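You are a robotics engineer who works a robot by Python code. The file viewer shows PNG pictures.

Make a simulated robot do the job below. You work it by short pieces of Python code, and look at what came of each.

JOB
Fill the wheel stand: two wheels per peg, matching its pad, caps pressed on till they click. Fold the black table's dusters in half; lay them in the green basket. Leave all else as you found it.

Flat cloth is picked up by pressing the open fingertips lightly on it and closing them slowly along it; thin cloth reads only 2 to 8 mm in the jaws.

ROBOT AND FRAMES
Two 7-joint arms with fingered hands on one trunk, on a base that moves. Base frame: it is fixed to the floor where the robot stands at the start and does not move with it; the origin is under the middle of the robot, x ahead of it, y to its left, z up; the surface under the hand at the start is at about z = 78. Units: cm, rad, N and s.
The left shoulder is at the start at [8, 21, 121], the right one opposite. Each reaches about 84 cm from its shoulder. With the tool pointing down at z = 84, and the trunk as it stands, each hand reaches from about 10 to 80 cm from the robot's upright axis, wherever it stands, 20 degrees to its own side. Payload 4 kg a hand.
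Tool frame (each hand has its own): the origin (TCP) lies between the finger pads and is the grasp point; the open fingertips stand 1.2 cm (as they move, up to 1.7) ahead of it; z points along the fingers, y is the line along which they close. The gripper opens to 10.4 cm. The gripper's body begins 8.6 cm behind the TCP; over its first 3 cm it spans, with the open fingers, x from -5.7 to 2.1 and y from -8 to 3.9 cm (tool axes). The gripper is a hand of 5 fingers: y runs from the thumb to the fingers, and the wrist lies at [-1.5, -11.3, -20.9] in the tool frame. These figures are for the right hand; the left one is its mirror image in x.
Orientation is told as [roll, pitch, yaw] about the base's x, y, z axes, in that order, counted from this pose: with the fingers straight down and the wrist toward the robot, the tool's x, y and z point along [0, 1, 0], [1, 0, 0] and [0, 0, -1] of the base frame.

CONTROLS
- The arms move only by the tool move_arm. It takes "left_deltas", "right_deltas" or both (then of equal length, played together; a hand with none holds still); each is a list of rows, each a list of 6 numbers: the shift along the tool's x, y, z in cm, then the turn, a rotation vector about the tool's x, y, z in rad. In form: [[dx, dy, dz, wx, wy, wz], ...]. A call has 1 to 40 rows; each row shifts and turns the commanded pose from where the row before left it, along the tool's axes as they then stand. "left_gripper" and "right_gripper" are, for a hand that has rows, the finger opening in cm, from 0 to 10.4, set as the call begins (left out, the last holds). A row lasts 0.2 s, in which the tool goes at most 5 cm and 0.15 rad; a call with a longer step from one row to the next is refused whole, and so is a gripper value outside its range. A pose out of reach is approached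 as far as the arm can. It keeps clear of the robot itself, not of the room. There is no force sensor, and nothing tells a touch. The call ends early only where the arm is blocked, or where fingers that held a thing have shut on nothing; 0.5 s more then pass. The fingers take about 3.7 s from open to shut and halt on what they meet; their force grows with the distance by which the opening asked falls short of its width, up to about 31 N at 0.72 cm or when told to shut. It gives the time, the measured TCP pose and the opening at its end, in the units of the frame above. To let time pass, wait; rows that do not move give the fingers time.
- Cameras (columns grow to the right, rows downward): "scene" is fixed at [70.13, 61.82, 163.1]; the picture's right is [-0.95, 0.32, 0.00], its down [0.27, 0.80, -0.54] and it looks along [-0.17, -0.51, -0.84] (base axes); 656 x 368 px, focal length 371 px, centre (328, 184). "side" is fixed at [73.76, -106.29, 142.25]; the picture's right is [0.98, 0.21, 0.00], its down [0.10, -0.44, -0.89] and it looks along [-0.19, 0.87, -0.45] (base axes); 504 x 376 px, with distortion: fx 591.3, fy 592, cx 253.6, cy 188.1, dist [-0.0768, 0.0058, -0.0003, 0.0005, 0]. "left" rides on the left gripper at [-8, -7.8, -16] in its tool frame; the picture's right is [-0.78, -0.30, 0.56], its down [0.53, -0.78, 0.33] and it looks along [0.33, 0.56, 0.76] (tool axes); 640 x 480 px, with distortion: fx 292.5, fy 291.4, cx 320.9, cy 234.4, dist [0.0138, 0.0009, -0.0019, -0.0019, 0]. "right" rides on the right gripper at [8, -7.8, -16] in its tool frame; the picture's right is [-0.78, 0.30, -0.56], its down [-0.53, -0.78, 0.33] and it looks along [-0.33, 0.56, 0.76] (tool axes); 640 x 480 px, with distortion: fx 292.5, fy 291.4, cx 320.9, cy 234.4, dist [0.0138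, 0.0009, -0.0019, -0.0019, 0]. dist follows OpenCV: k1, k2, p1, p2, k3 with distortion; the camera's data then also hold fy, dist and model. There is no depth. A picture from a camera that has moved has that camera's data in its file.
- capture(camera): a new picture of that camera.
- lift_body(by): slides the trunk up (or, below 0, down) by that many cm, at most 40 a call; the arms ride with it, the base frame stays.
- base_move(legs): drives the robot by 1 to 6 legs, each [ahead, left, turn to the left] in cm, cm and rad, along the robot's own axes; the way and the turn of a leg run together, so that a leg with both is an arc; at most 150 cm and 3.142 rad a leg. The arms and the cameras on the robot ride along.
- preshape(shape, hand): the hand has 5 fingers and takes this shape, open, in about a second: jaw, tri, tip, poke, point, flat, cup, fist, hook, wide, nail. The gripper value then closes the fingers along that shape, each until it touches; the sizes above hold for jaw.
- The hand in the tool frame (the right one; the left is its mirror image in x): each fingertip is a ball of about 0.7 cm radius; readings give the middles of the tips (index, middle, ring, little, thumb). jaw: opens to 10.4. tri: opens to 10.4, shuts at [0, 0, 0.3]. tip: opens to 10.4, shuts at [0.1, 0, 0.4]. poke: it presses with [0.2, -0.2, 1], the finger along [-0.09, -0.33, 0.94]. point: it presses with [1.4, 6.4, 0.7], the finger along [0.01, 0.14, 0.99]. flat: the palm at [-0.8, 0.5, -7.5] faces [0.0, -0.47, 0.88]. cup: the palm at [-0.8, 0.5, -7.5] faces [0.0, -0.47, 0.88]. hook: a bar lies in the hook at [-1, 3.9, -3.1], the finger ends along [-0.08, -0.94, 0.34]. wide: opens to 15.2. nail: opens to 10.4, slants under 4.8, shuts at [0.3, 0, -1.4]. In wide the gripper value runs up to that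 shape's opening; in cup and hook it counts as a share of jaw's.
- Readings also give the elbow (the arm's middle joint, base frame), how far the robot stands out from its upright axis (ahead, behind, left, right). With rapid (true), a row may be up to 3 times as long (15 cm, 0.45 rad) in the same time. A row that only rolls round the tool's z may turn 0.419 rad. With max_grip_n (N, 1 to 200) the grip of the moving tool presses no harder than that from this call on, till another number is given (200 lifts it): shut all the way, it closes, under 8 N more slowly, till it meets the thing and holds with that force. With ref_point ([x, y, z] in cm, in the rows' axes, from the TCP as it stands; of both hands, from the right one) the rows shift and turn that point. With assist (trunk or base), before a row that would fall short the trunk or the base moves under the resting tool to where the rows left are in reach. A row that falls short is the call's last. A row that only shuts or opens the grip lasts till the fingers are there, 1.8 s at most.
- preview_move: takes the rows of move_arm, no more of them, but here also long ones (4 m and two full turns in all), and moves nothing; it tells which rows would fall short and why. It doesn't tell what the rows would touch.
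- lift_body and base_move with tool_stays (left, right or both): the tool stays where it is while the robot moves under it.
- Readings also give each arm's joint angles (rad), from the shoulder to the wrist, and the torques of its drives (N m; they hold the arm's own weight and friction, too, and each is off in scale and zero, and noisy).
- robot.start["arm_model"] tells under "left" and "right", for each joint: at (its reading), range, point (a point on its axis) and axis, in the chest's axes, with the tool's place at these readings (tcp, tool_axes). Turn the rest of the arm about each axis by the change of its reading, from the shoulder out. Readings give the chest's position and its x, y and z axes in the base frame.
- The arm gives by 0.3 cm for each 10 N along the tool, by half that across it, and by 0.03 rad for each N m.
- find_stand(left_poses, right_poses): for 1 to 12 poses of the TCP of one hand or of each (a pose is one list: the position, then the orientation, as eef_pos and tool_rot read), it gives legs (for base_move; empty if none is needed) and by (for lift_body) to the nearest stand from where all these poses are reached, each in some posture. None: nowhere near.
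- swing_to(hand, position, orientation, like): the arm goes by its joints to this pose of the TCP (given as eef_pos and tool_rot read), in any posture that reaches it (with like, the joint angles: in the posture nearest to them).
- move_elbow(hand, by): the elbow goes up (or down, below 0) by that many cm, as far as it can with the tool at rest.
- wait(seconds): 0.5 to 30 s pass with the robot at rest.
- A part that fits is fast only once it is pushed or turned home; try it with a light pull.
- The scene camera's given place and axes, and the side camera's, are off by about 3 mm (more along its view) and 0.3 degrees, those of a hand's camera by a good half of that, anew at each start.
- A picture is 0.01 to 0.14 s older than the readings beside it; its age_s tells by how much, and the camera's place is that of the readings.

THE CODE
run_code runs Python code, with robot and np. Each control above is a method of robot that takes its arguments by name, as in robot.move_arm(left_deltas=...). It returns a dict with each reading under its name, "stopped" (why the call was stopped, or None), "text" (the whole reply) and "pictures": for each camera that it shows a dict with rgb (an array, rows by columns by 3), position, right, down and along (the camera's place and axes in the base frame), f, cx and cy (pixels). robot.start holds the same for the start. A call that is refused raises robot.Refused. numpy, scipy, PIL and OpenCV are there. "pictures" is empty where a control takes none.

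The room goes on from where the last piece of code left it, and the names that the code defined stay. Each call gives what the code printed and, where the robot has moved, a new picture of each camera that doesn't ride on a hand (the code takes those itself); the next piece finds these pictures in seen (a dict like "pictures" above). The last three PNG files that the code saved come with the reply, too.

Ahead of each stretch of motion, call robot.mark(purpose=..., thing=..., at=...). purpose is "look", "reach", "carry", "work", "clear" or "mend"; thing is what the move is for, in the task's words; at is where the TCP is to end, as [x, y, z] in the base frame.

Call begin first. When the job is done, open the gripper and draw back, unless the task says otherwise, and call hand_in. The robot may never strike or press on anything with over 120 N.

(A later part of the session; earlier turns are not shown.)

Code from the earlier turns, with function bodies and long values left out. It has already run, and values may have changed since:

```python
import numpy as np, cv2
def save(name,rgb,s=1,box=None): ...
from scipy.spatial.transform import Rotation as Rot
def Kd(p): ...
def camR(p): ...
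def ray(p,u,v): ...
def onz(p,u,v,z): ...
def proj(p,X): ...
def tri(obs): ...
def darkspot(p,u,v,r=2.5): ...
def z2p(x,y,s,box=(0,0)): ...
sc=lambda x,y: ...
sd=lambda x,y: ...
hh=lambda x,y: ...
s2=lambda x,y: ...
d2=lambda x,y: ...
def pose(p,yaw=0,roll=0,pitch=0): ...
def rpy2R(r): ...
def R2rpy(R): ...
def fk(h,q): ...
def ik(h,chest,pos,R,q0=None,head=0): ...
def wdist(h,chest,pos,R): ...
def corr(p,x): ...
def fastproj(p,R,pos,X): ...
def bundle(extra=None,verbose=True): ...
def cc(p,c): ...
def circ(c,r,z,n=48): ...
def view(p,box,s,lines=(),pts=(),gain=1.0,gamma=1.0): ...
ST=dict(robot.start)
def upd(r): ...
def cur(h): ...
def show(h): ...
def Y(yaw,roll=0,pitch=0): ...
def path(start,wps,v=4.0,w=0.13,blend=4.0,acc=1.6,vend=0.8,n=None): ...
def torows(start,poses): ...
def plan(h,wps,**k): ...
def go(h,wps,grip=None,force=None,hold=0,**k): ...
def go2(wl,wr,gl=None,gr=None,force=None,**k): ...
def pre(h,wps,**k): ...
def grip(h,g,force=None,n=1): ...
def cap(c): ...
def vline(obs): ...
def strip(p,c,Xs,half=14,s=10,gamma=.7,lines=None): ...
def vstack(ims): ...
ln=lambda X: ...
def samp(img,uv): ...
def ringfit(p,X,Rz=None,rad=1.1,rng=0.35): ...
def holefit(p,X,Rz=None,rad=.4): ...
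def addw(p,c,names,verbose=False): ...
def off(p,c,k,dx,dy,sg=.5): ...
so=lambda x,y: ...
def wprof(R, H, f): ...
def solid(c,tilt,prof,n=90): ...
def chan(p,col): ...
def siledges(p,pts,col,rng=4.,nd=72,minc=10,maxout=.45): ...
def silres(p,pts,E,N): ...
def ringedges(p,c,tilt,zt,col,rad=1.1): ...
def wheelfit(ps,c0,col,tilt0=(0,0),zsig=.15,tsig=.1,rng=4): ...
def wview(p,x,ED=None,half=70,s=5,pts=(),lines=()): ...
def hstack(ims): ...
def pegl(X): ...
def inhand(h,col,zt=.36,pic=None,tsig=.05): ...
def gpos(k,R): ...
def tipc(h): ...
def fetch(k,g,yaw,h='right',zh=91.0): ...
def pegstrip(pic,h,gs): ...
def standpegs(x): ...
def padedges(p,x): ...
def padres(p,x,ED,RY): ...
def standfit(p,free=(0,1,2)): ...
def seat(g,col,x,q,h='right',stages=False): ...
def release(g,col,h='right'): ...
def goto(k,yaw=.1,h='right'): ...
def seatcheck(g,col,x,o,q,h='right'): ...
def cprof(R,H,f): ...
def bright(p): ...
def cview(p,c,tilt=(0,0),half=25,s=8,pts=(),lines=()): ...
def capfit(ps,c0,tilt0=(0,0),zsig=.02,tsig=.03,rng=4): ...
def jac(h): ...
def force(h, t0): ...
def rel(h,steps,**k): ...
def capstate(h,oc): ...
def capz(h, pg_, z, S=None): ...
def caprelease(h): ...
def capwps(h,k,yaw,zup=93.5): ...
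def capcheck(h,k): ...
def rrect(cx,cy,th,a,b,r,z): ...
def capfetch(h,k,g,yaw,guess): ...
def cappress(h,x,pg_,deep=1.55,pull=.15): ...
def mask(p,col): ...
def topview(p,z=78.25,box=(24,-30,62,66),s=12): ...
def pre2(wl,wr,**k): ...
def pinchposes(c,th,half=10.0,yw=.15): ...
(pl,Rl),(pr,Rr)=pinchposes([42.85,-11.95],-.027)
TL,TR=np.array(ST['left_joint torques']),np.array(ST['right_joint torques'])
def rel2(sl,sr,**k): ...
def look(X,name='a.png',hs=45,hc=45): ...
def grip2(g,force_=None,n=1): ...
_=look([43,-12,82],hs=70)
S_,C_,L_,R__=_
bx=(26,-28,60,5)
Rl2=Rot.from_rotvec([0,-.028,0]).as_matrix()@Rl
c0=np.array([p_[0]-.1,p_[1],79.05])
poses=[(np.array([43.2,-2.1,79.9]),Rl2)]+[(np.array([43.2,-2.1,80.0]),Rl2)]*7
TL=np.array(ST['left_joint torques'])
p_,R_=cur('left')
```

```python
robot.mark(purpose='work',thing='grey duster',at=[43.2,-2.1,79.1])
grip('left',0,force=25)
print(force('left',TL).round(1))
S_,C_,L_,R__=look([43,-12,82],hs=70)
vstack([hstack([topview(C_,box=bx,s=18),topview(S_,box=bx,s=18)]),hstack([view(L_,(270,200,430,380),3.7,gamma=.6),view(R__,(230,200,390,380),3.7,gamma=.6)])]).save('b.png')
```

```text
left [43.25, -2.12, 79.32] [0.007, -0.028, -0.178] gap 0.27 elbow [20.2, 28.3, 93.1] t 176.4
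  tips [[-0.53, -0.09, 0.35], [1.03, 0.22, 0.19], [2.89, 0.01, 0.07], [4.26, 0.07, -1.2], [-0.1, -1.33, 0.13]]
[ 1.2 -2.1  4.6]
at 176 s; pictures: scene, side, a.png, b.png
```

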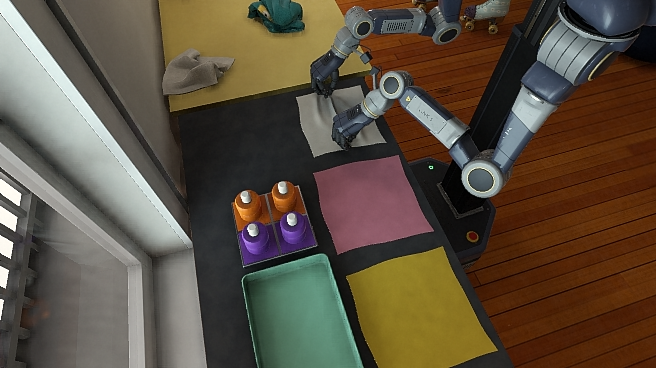

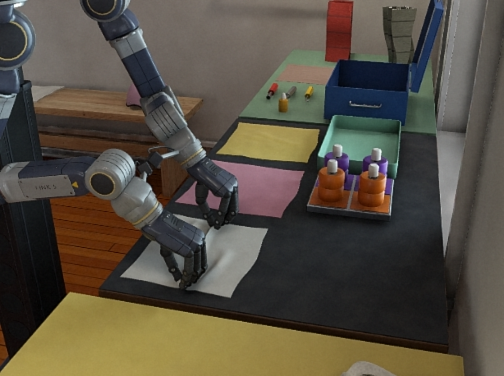

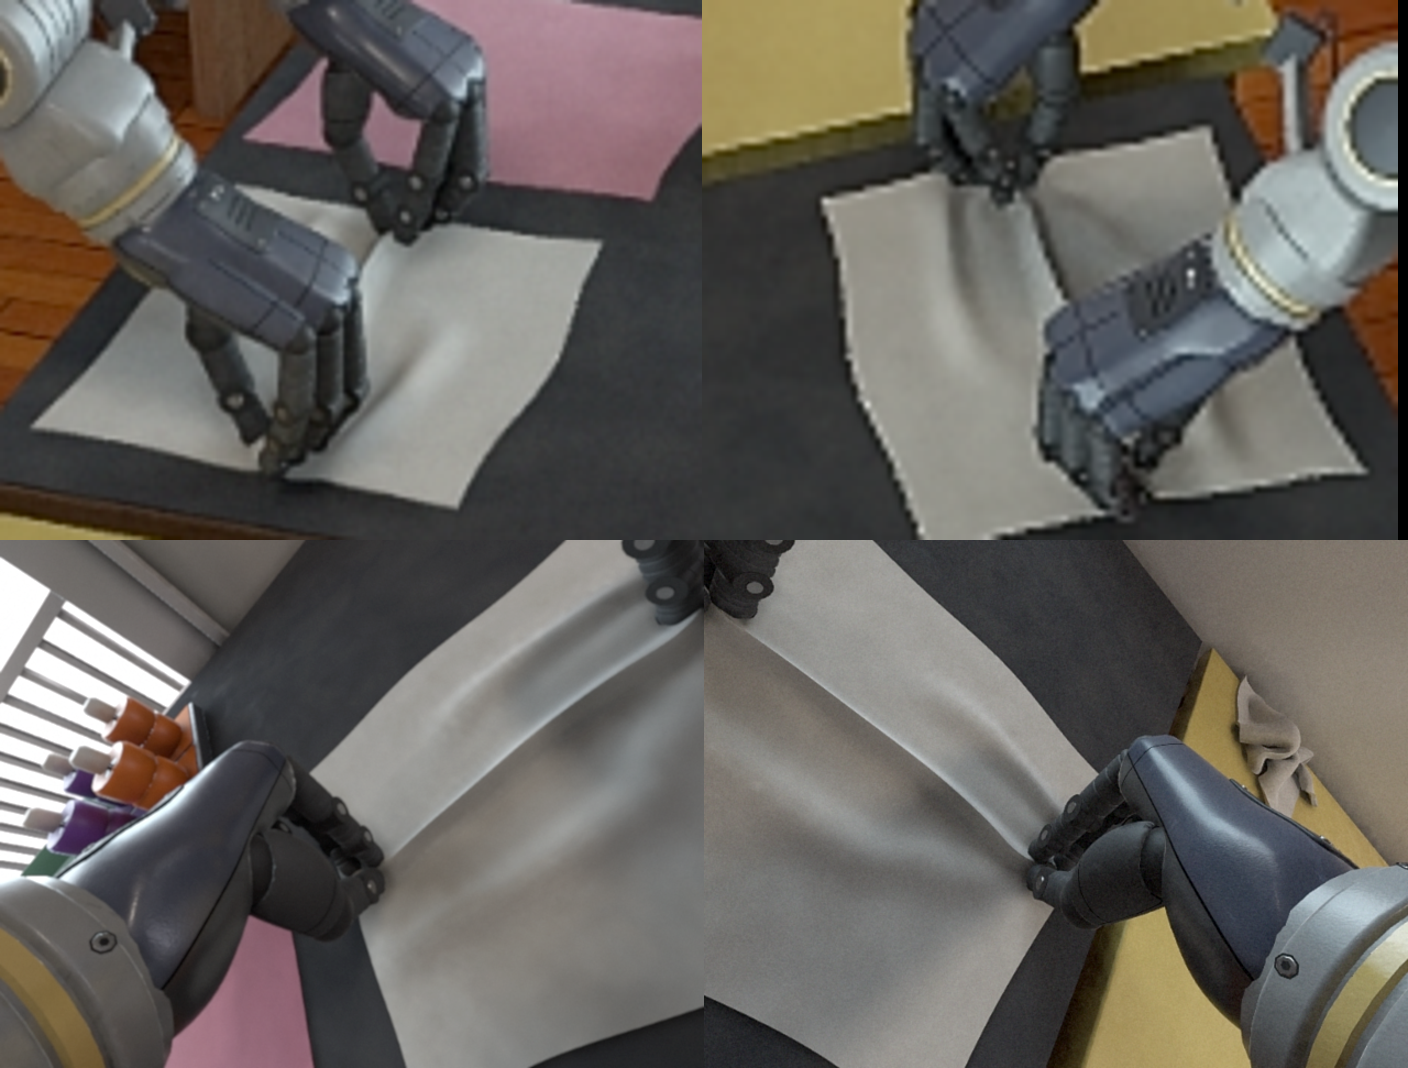

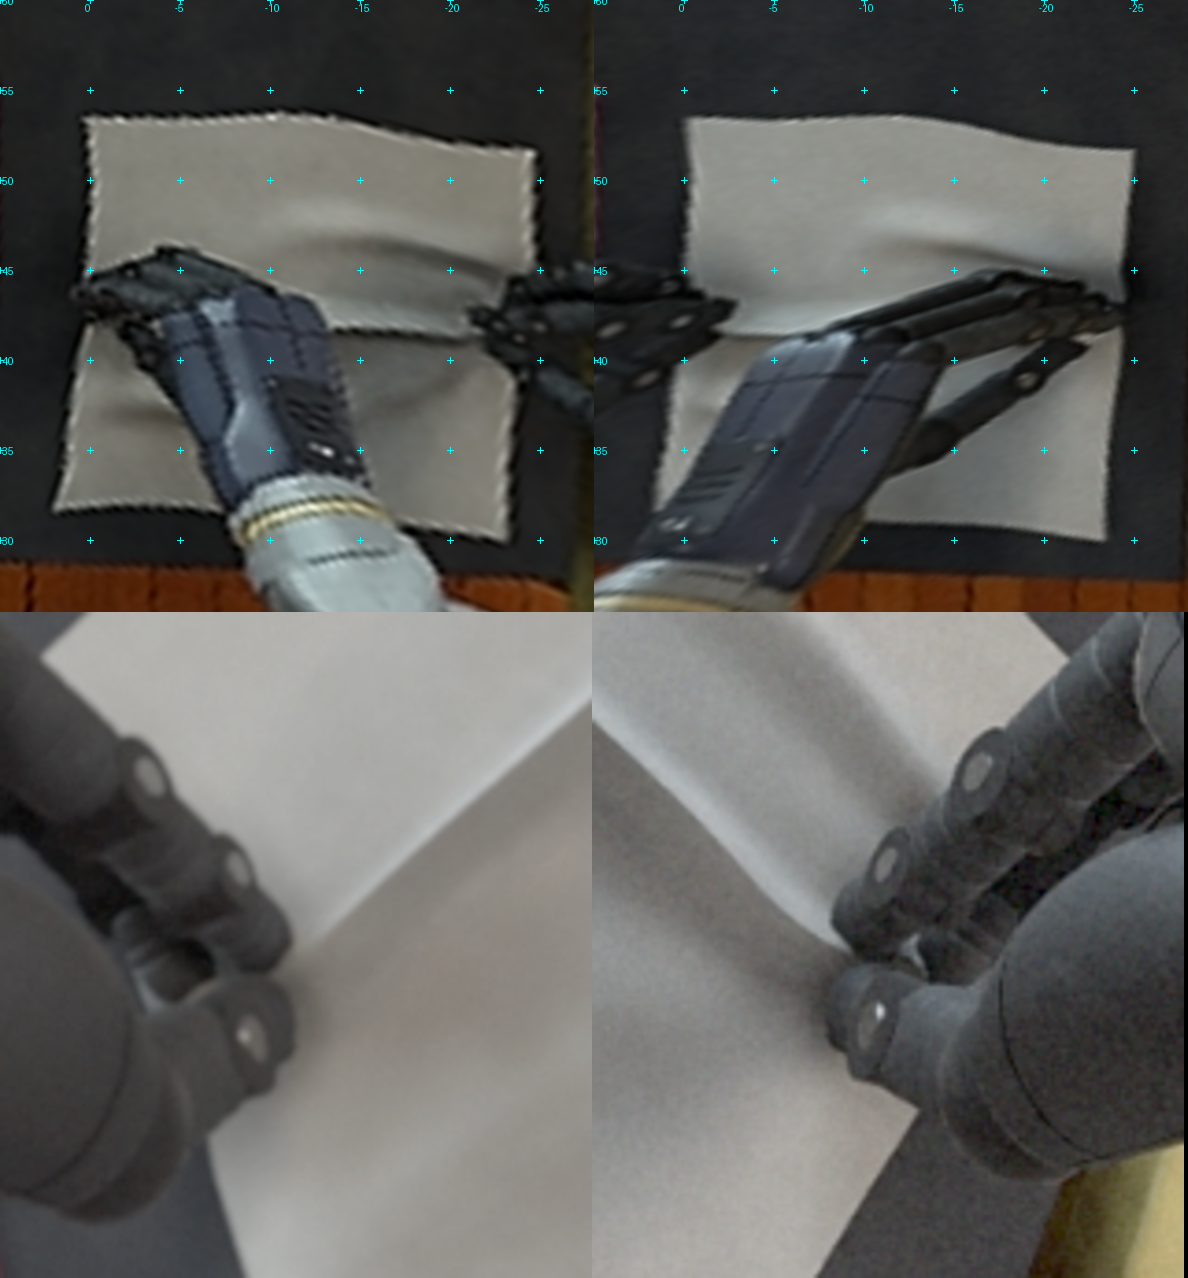

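```python
robot.mark(purpose='work',thing='grey duster',at=[42.6,-21.9,97])
st=[[0,0,v] for v in (.4,.6,.8,1,1,1)]
rel2(st,st)
print(ST['left_fingertips'],ST['right_fingertips'])
S_,C_,L_,R__=look([43,-12,84],hs=70)
```

```text
left [43.18, -2.12, 83.85] [0.009, -0.024, -0.178] gap 0.0 elbow [22.3, 27.9, 93.9] t 178.1
right [42.55, -21.92, 83.9] [0.0, 0.002, 0.126] gap 0.0 elbow [4.3, -22.8, 91.8] t 178.1
[[-0.7, 0.09, 0.34], [0.77, -0.14, 0.29], [2.79, -0.09, 0.11], [4.26, 0.07, -1.2], [-0.12, -1.12, 0.06]] [[0.75, -0.01, 0.24], [-1.12, 0.15, 0.22], [-2.65, 0.05, 0.12], [-4.26, 0.17, -1.15], [0.02, -1.37, 0.26]]
at 178 s; pictures: scene, side, a.png
```

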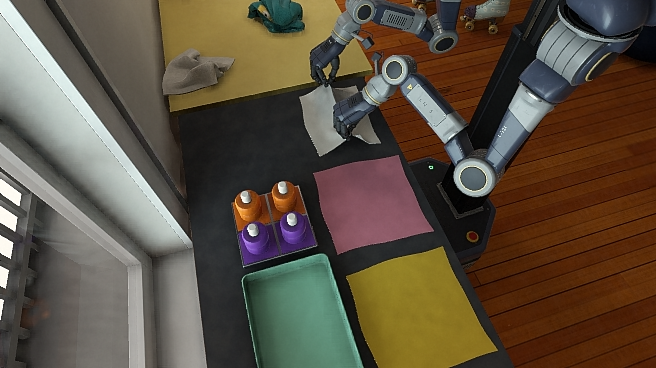

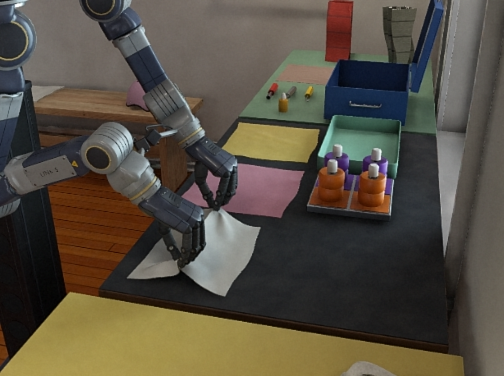

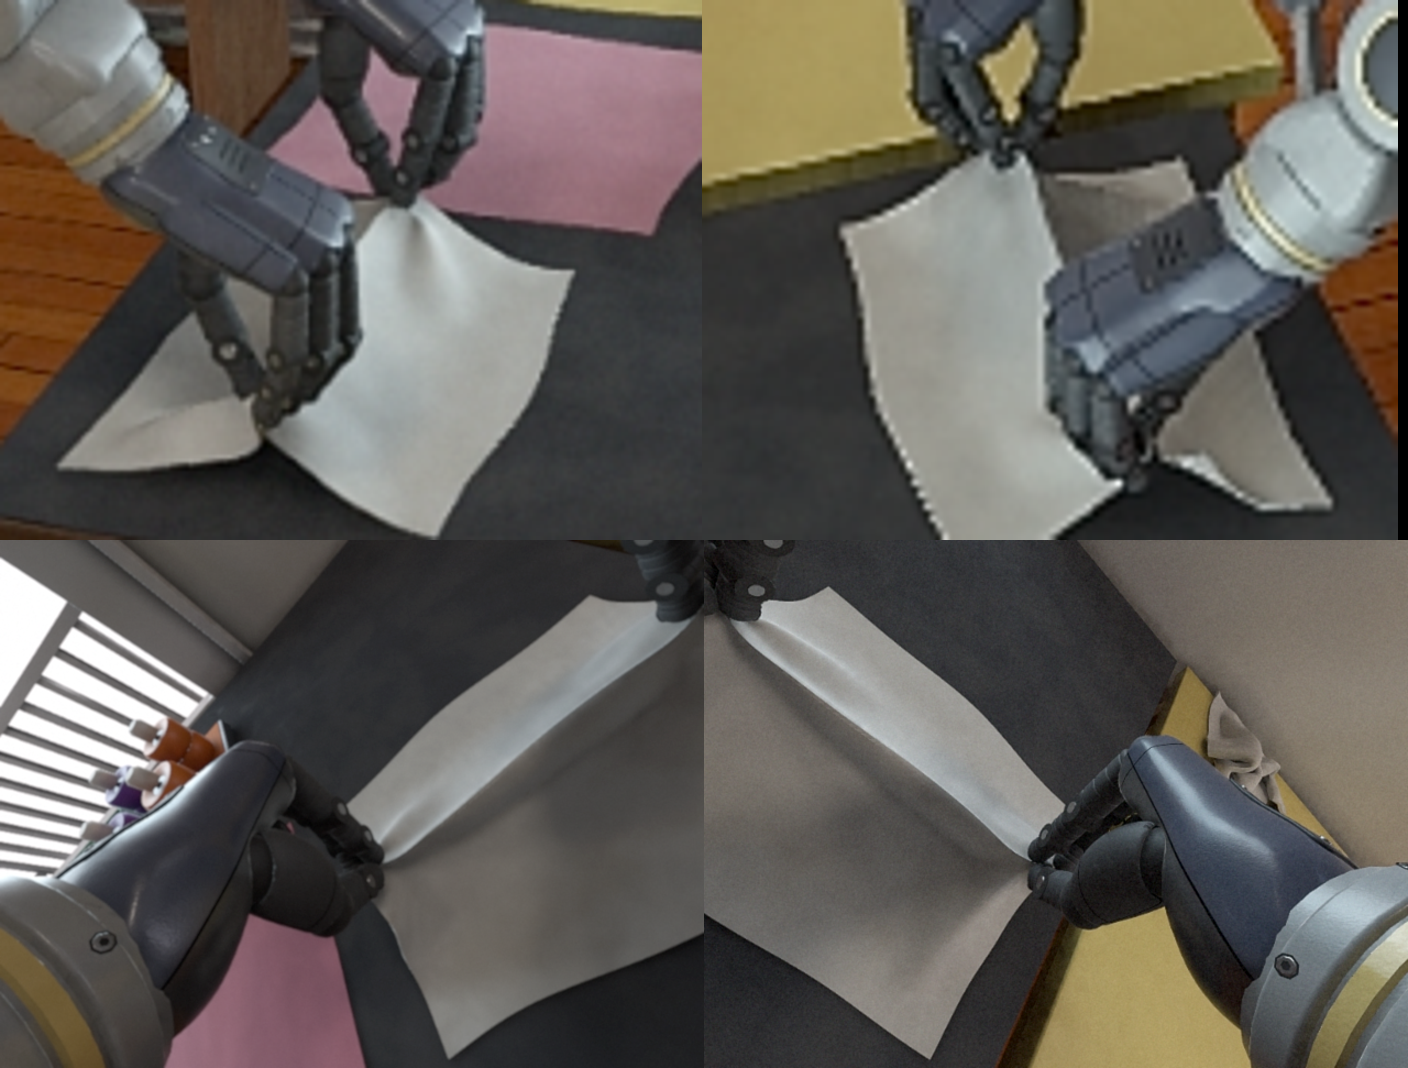

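```python
a,Ra=cur('left'); b,Rb=cur('right')
go2([([a[0],a[1],98],Ra)],[([b[0],b[1],98],Rb)],v=2,acc=.5,vend=.6)
S_,C_,L_,R__=look([43,-12,92],hs=75)
```

```text
left [43.22, -2.06, 98.0] [0.009, -0.024, -0.18] gap 0.0 elbow [30.9, 24.4, 99.4] t 180.6
right [42.56, -21.93, 98.01] [0.0, 0.002, 0.126] gap 0.0 elbow [22.1, -8.6, 95.4] t 180.6
at 181 s; pictures: scene, side, a.png
```

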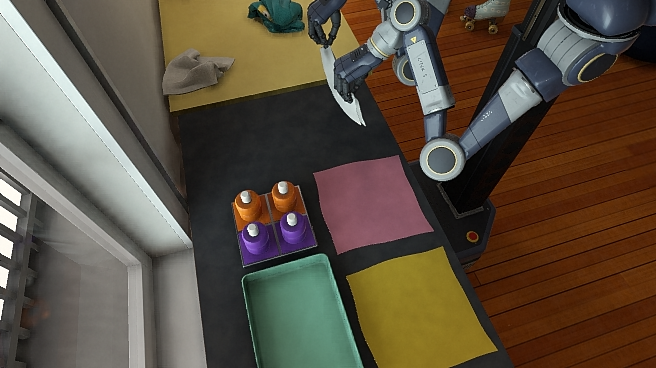

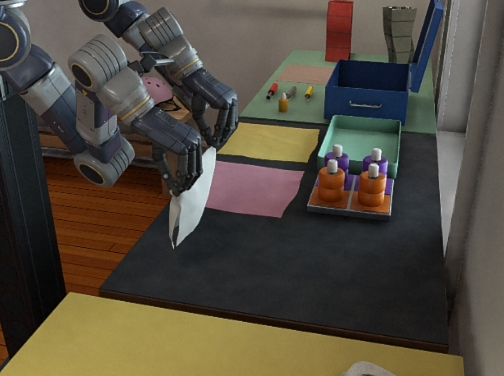

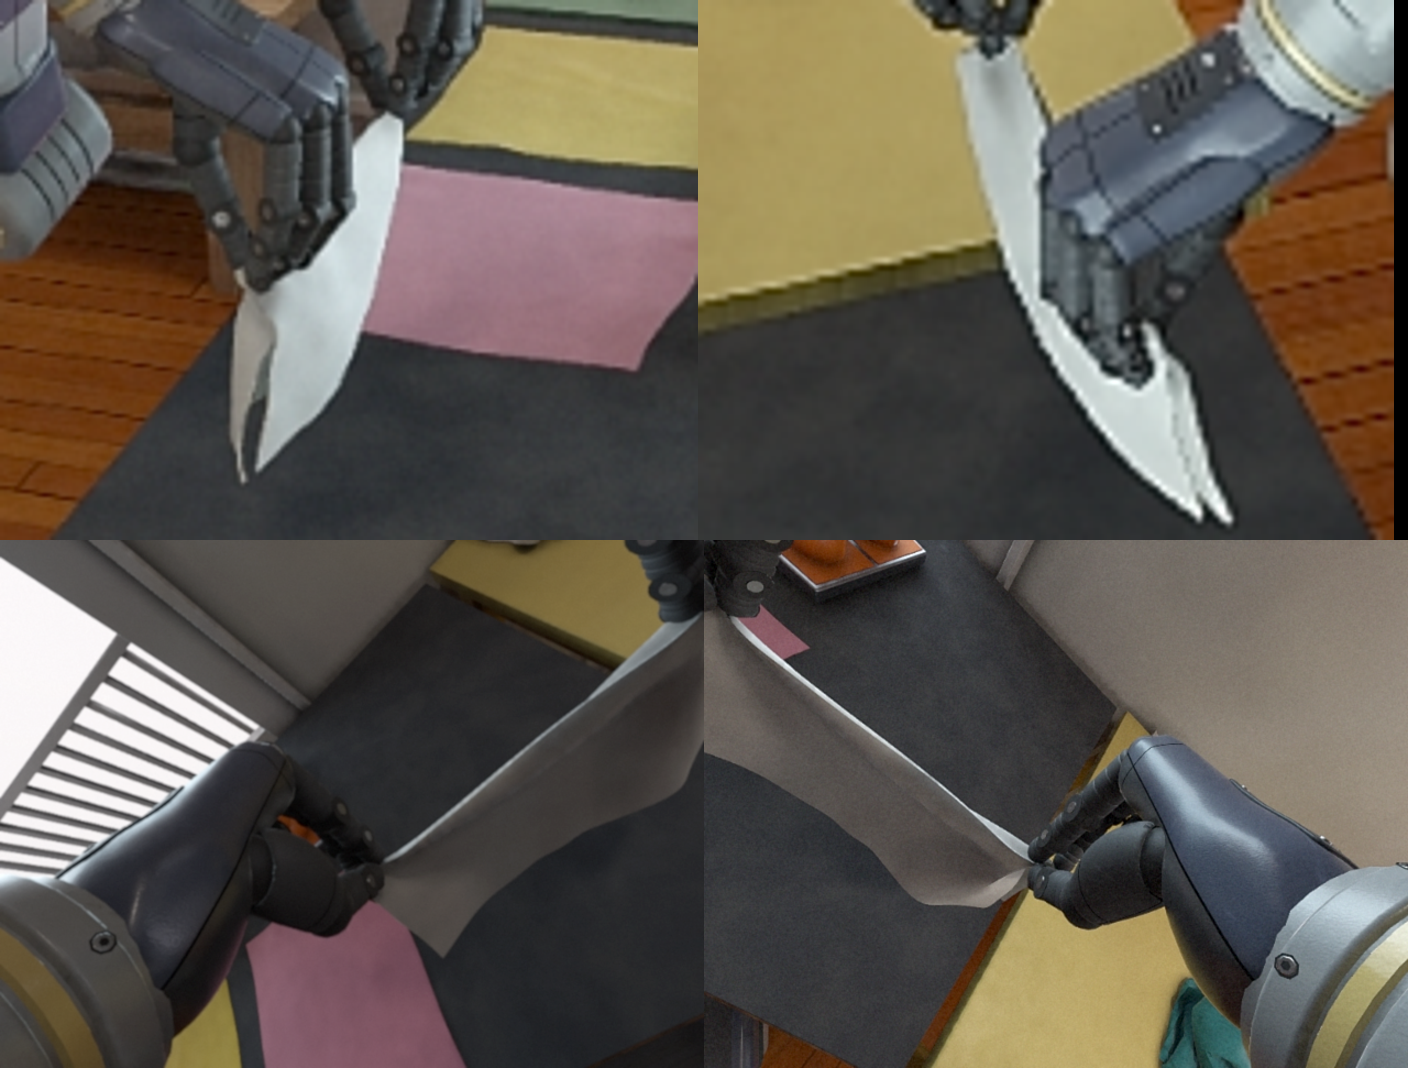

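```python
def unlook(p,X,hf,x,y,x0=0):
    u,v=proj(p,X).round().astype(int); return z2p(x-x0,y,270/hf,(u-int(hf*1.3),v-hf))
Xl=[43,-12,92]
for xy in [(244,485),(257,473)]:
    o,r_=ray(S_,*unlook(S_,Xl,75,*xy)); print('right corner',(o+r_*(-23.5-o[1])/r_[1]).round(1))
print('left near corner',tri([(C_,*unlook(C_,Xl,45,1232,525,698)),(L_,*z2p(444,958-540,1.1))]))
def T(R,pitch): return Rot.from_rotvec([0,pitch,0]).as_matrix()@R
for by in (36,39,42):
    chest=np.array([2.8,by,121.]); print(by)
    for n,c,th,z,pt in [('start',[77.5,46.1],-.03,92,-.4),('above',[77.5,46.1],-.03,97,-.4),('end',[66.5,46.4],-.03,80.5,-.2),('pink',[43.7,18.2],-.07,79.2,0),('pinkup',[43.7,18.2],-.07,96,0),('yel',[44.7,48.2],-.02,79.2,0)]:
        for h,(p_,R_) in zip(('left','right'),pinchposes(c,th)):
            R_=T(R_,pt); q,e,pts=ik(h,chest,np.r_[p_,z],R_,ST[h+'_joint angles']); print('  ',n,h,round(wdist(h,chest,np.r_[p_,z],R_),1),round(e,2),q.round(2),pts[3].round(0))
```

```text
right corner [ 40.8 -23.5  85.8]
right corner [ 41.5 -23.5  86.6]
left near corner (array([38.39267149,  0.75486685, 86.43200798]), [[0.1, 0.0], [-0.0, -0.3]])
36
   start left 51.2 0.0 [ 0.45  0.96 -0.91  0.98  0.5  -0.64  0.16] [ 31.  69. 103.]
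   start right 53.6 0.0 [-0.64  0.98  0.72  0.81 -0.66 -0.6   0.04] [ 29.  30. 103.]
   above left 50.0 0.0 [ 0.44  1.   -0.83  1.05  0.51 -0.77  0.13] [ 32.  69. 104.]
   above right 52.5 0.0 [-0.64  1.03  0.67  0.89 -0.63 -0.73  0.  ] [ 30.  31. 104.]
   end left 47.2 0.0 [ 0.65  0.65 -1.01  1.21  0.41 -0.75  0.13] [23. 69. 97.]
   end right 50.0 0.0 [-0.85  0.7   0.83  1.05 -0.57 -0.73  0.07] [21. 30. 97.]
   pink left 39.9 0.0 [ 0.08  0.48 -1.24  1.56 -0.08 -1.35  1.  ] [24. 60. 94.]
   pink right 31.3 0.0 [-0.45 -0.18  0.75  1.92  0.35 -1.18 -0.37] [ 4. 13. 92.]
   pinkup left 34.3 0.0 [-0.1   0.8  -0.99  1.8   0.18 -1.82  0.95] [ 32.  57. 100.]
   pinkup right 23.6 0.0 [-0.52  0.53  1.08  2.21 -0.07 -1.95 -0.74] [22. 24. 95.]
   yel left 31.8 0.0 [ 0.48 -0.1  -0.26  1.9   0.22 -1.2  -0.41] [ 6. 55. 91.]
   yel right 37.1 0.0 [-1.23  0.15  0.57  1.68 -0.4  -1.25  0.54] [11. 18. 91.]
39
   start left 51.1 0.0 [ 0.4   0.96 -0.94  0.98  0.42 -0.65  0.27] [ 32.  71. 103.]
   start right 52.7 0.0 [-0.62  0.96  0.77  0.88 -0.56 -0.62 -0.11] [ 29.  33. 103.]
   above left 50.0 0.0 [ 0.39  1.01 -0.86  1.05  0.44 -0.78  0.23] [ 33.  71. 104.]
   above right 51.5 0.0 [-0.62  1.01  0.72  0.95 -0.55 -0.75 -0.12] [ 30.  33. 104.]
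   end left 47.1 0.0 [ 0.59  0.66 -1.04  1.21  0.33 -0.77  0.25] [24. 71. 97.]
   end right 48.9 0.0 [-0.84  0.67  0.87  1.11 -0.48 -0.74 -0.05] [21. 32. 97.]
   pink left 41.9 0.0 [-0.07  0.55 -1.19  1.47 -0.05 -1.36  1.08] [26. 61. 95.]
   pink right 32.3 0.0 [-0.43 -0.13  0.87  1.88  0.4  -1.23 -0.51] [ 5. 17. 91.]
   pinkup left 36.5 0.0 [-0.2   0.85 -0.98  1.71  0.19 -1.81  0.99] [ 32.  57. 101.]
   pinkup right 24.9 0.0 [-0.49  0.72  1.24  2.16 -0.2  -1.96 -1.01] [27. 29. 98.]
   yel left 31.5 0.0 [ 0.4  -0.12 -0.3   1.91  0.15 -1.18 -0.3 ] [ 5. 58. 91.]
   yel right 35.5 0.0 [-1.16  0.08  0.54  1.74 -0.34 -1.24  0.49] [10. 19. 91.]
42
   start left 51.2 0.0 [ 0.34  0.97 -0.95  0.97  0.35 -0.66  0.38] [ 33.  72. 103.]
   start right 51.9 0.0 [-0.59  0.94  0.81  0.93 -0.47 -0.64 -0.24] [ 29.  35. 102.]
   above left 50.1 0.0 [ 0.33  1.02 -0.88  1.04  0.38 -0.79  0.32] [ 34.  73. 104.]
   above right 50.7 0.0 [-0.59  1.    0.75  1.   -0.47 -0.77 -0.23] [ 30.  36. 104.]
   end left 47.2 0.0 [ 0.52  0.66 -1.05  1.21  0.27 -0.78  0.36] [25. 73. 97.]
   end right 48.1 0.0 [-0.81  0.65  0.91  1.16 -0.39 -0.75 -0.17] [21. 34. 96.]
   pink left 43.9 0.0 [-0.21  0.62 -1.15  1.37 -0.02 -1.36  1.14] [27. 61. 96.]
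   pink right 33.5 0.0 [-0.84  0.4   1.78  1.83  0.17 -1.43 -1.1 ] [17. 31. 94.]
   pinkup left 38.9 0.0 [-0.29  0.9  -0.96  1.61  0.19 -1.79  1.04] [ 33.  58. 102.]
   pinkup right 26.5 0.0 [-0.4   0.86  1.31  2.1  -0.3  -1.96 -1.21] [ 30.  31. 101.]
   yel left 31.5 0.0 [ 0.34 -0.12 -0.36  1.91  0.06 -1.16 -0.17] [ 5. 62. 91.]
   yel right 34.2 0.0 [-1.07  0.01  0.52  1.8  -0.27 -1.22  0.44] [ 9. 20. 91.]
at 181 s; pictures: none, as the robot has not moved
```

```python
robot.mark(purpose='carry',thing='grey duster',at=[74.5,36,80.7])
r=upd(robot.base_move(legs=[[0.6,36,0.004]])); print(ST['robot x, y, heading']); show('left'); show('right')
def pair(c,th,z,pitch,half,off=(0,0)):
    (a,Ra),(b,Rb)=pinchposes(c,th,half)
    return (np.r_[a,z],T(Ra,pitch)),(np.r_[b,z],T(Rb,pitch))
def drape(xz,yc=46.0,th=-.03,half=9.95):
    wl=[];wr=[]
    for x_,z_,pt in xz:
        a,b=pair([x_,yc+th*(x_-70.4)],th,z_,pt,half); wl.append(a); wr.append(b)
    return wl,wr
wl,wr=drape([(52,96,-.05),(59,92.8,-.1),(65,91,-.14),(68.7,87.8,-.17),(71.2,84.5,-.2),(74.5,80.8,-.2)])
pre2(wl,wr,v=2)
S_,C_,L_,R__=look([43,24,92],hs=75,hc=60)
```

```text
[2.79, 38.17, -0.003]
left [43.91, 33.3, 98.02] [0.01, -0.024, -0.178] gap 0.0 elbow [31.5, 59.9, 99.4] t 183.2
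right [43.35, 13.41, 97.88] [0.002, 0.002, 0.127] gap 0.0 elbow [22.7, 26.8, 95.3] t 183.2
every row is in reach
left fingertips at the last pose, as now bent (base frame): [[74.8, 55.2, 80.5], [74.8, 56.8, 80.5], [75.2, 58.7, 80.8], [75.4, 60.1, 82.1], [73.7, 56.0, 80.5]]
right fingertips at the last pose, as now bent (base frame): [[74.1, 36.7, 80.5], [74.5, 35.0, 80.7], [74.4, 33.3, 80.8], [74.6, 31.8, 82.1], [72.8, 35.9, 80.2]]
at 183 s; pictures: scene, side, a.png
```

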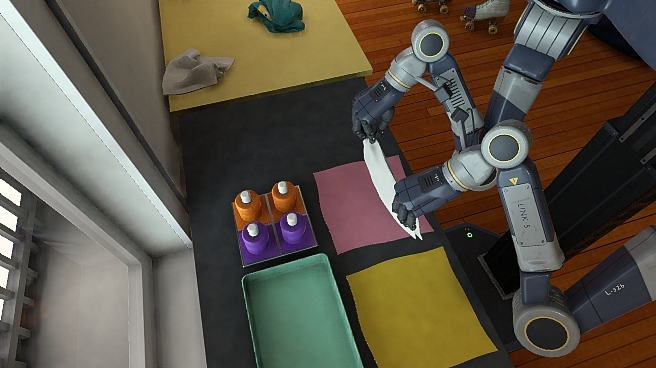

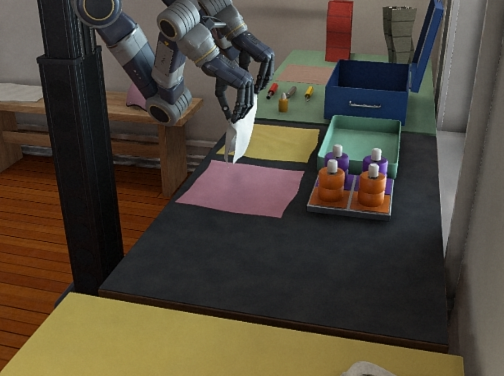

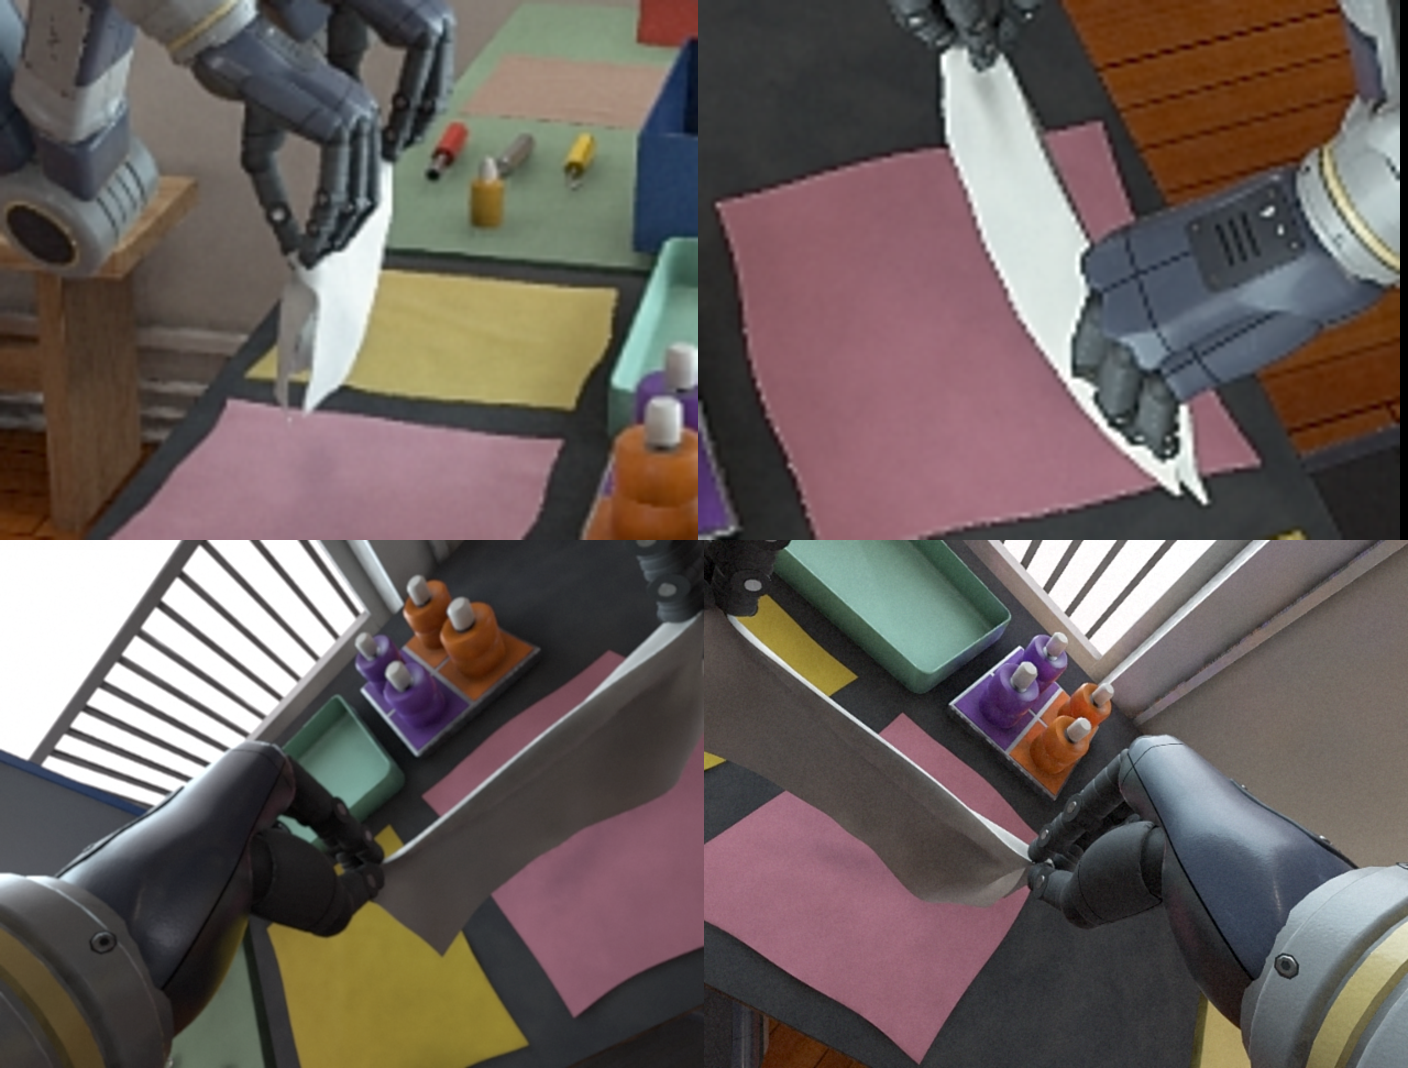

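```python
def go2s(wl,wr,v1,v2,nfast,**k):
    # a faster first stretch that flows into a slow one
    out={}
    n=None
    for h,w in (('left',wl),('right',wr)):
        fine=path(cur(h),w,v=.1,w=1,acc=10,vend=.1,blend=k.get('blend',4),n=800); out[h]=fine
    Pm=np.array([cur('left')[0]]+[p for p,_ in out['left']]); S=np.r_[0,np.cumsum(np.linalg.norm(np.diff(Pm,axis=0),axis=1))]
    s1=S[np.argmin(np.linalg.norm(Pm-wl[nfast-1][0],axis=1))]; sm=(S[1:]+S[:-1])/2; acc=.5
    vel=np.minimum.reduce([np.full_like(sm,v1),np.sqrt(.5**2+2*acc*sm),np.sqrt(v2**2+2*acc*np.maximum(s1-sm,0)),np.sqrt(.5**2+2*acc*(S[-1]-sm))])
    Tt=np.cumsum(np.diff(S)/vel); n=int(np.ceil(Tt[-1])); idx=np.minimum(np.searchsorted(Tt,np.linspace(0,Tt[-1],n+1)[1:]-1e-9),799)
    a={h+'_deltas':torows(cur(h),[out[h][i] for i in idx]) for h in out}
    r=robot.preview_move(**a); assert r['text'].startswith('every'),r['text']
    r=upd(robot.move_arm(**a)); show('left'); show('right'); return r
go2s(wl[:4],wr[:4],3.2,1.5,2)
S_,C_,L_,R__=look([66,46,84],hs=55,hc=75)
```

```text
left [68.93, 56.13, 87.76] [0.026, -0.166, -0.183] gap 0.0 elbow [27.3, 70.0, 98.6] t 189.5
right [68.38, 36.21, 87.79] [-0.025, -0.169, 0.122] gap 0.0 elbow [24.6, 31.6, 98.9] t 189.5
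at 190 s; pictures: scene, side, a.png
```

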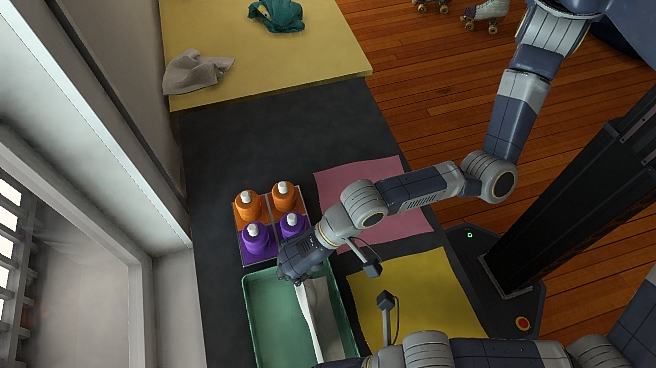

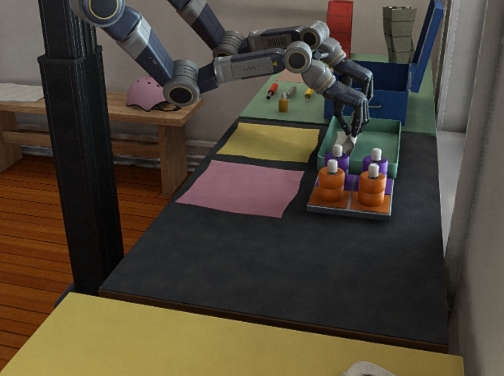

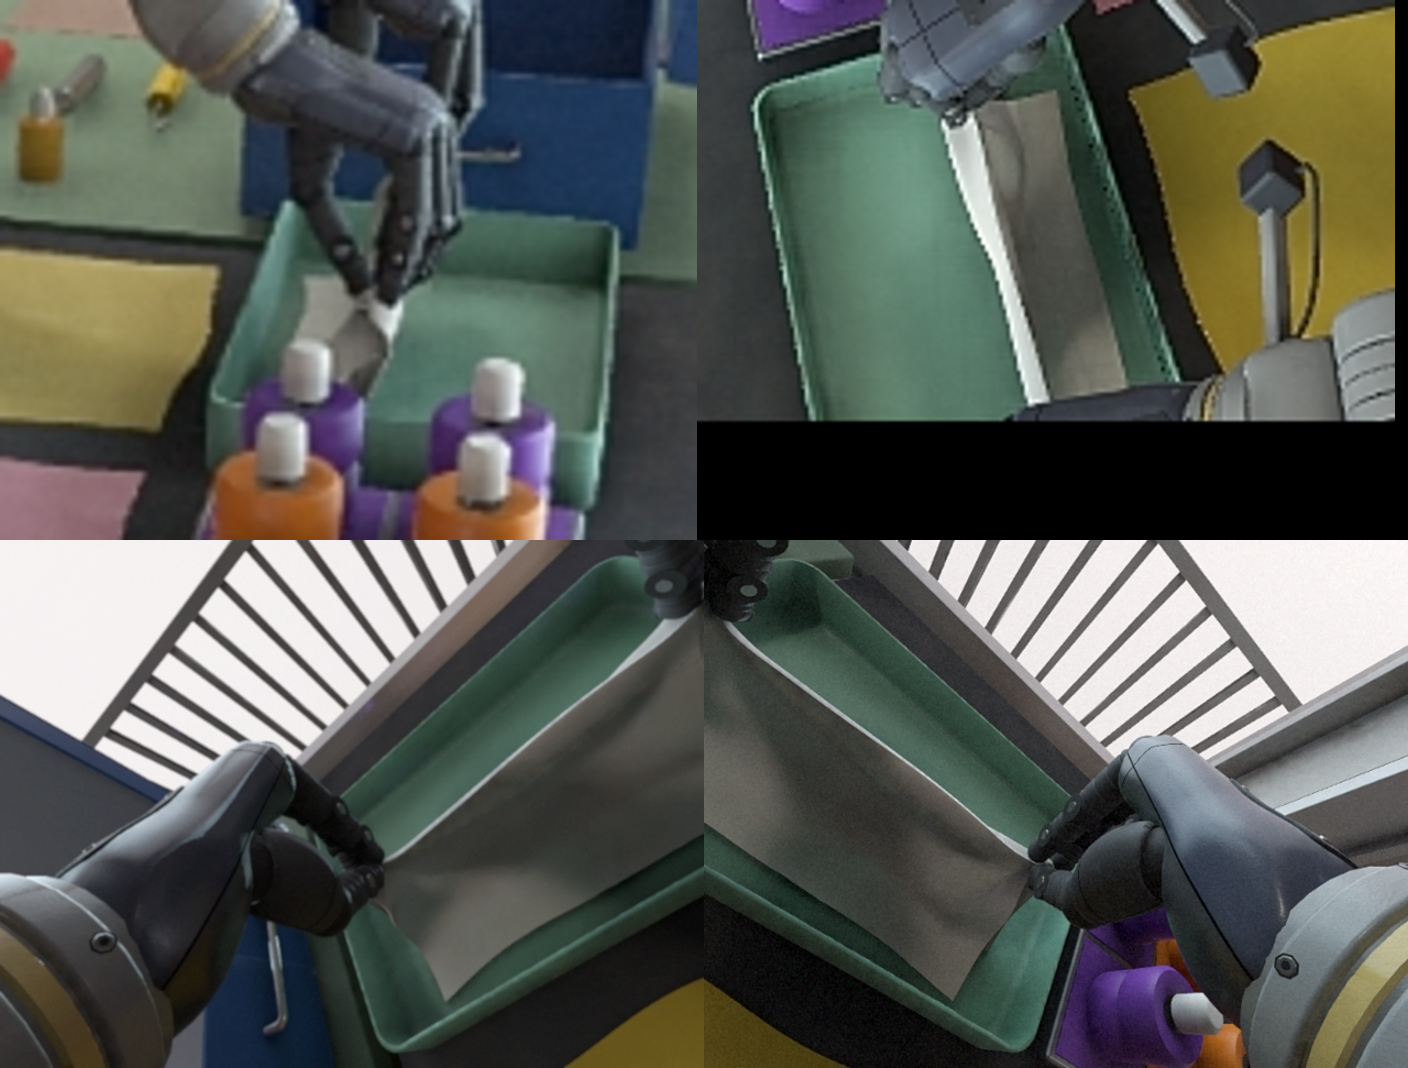

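```python
wl,wr=drape([(71.4,84.3,-.2),(74.3,80.6,-.2)])
go2s(wl,wr,1.4,1.4,1)
S_,C_,L_,R__=look([68,46,82],hs=55,hc=75)
bb=(57,27,84,65)
hstack([topview(L_,78.8,bb,18),topview(R__,78.8,bb,18)]).save('b.png')
```

```text
left [74.67, 55.8, 80.69] [0.038, -0.199, -0.187] gap 0.0 elbow [30.6, 67.4, 100.2] t 191.5
right [74.03, 35.96, 80.68] [-0.021, -0.199, 0.122] gap 0.0 elbow [28.8, 29.7, 100.8] t 191.5
at 192 s; pictures: scene, side, a.png, b.png
```

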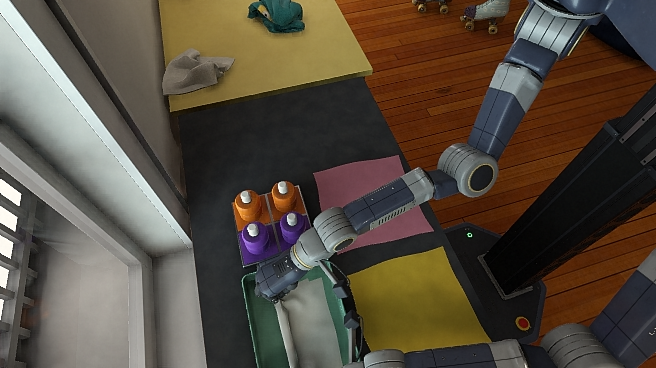

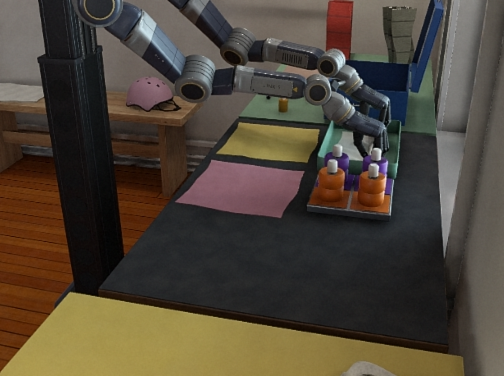

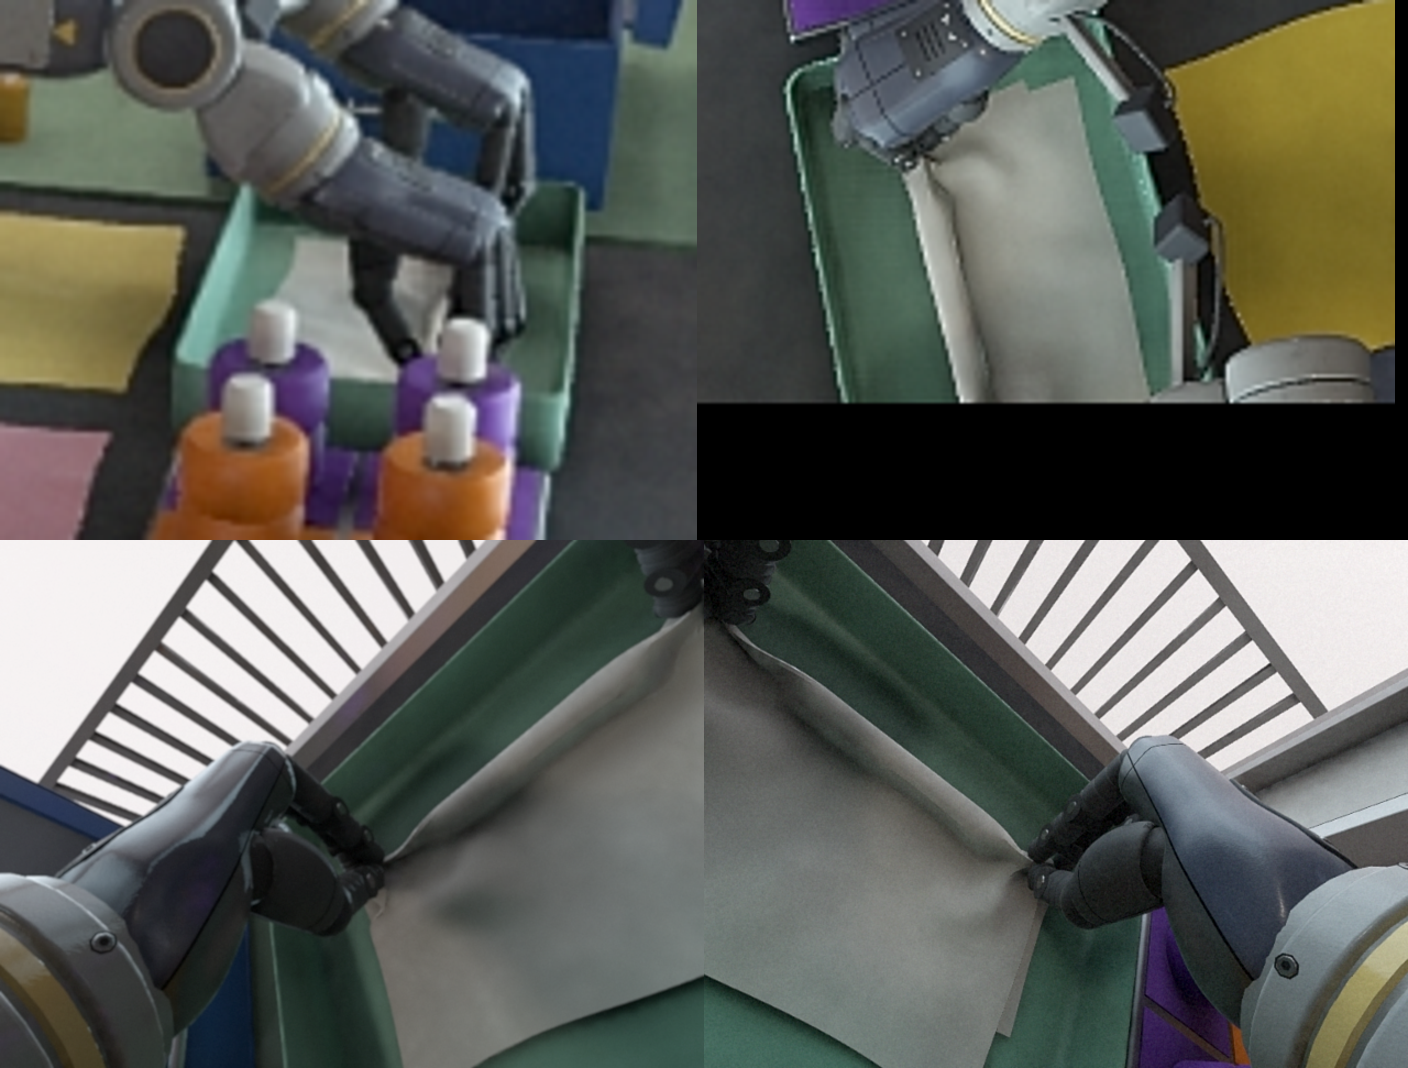

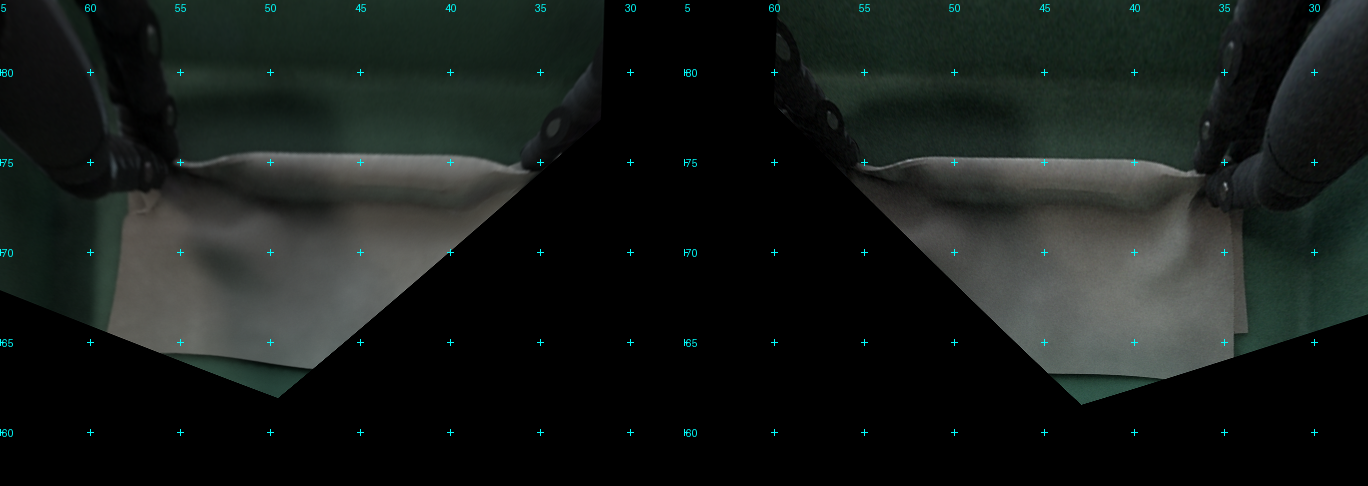

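```python
st=[[.4,0,0],[.5,0,0],[.5,0,0]]
rel2([[v*.8 for v in s_] for s_ in st],[[v*1.08 for v in s_] for s_ in st])
S_,C_,L_,R__=look([68,46,82],hs=55,hc=75)
vstack([hstack([topview(L_,78.8,bb,18),topview(R__,78.8,bb,18)]),topview(C_,78.8,bb,18)]).save('b.png')
```

```text
left [75.81, 55.79, 80.65] [0.04, -0.199, -0.185] gap 0.0 elbow [31.6, 66.9, 101.0] t 192.6
right [75.56, 35.96, 80.61] [-0.021, -0.199, 0.122] gap 0.0 elbow [30.5, 29.3, 102.1] t 192.6
at 193 s; pictures: scene, side, a.png, b.png
```

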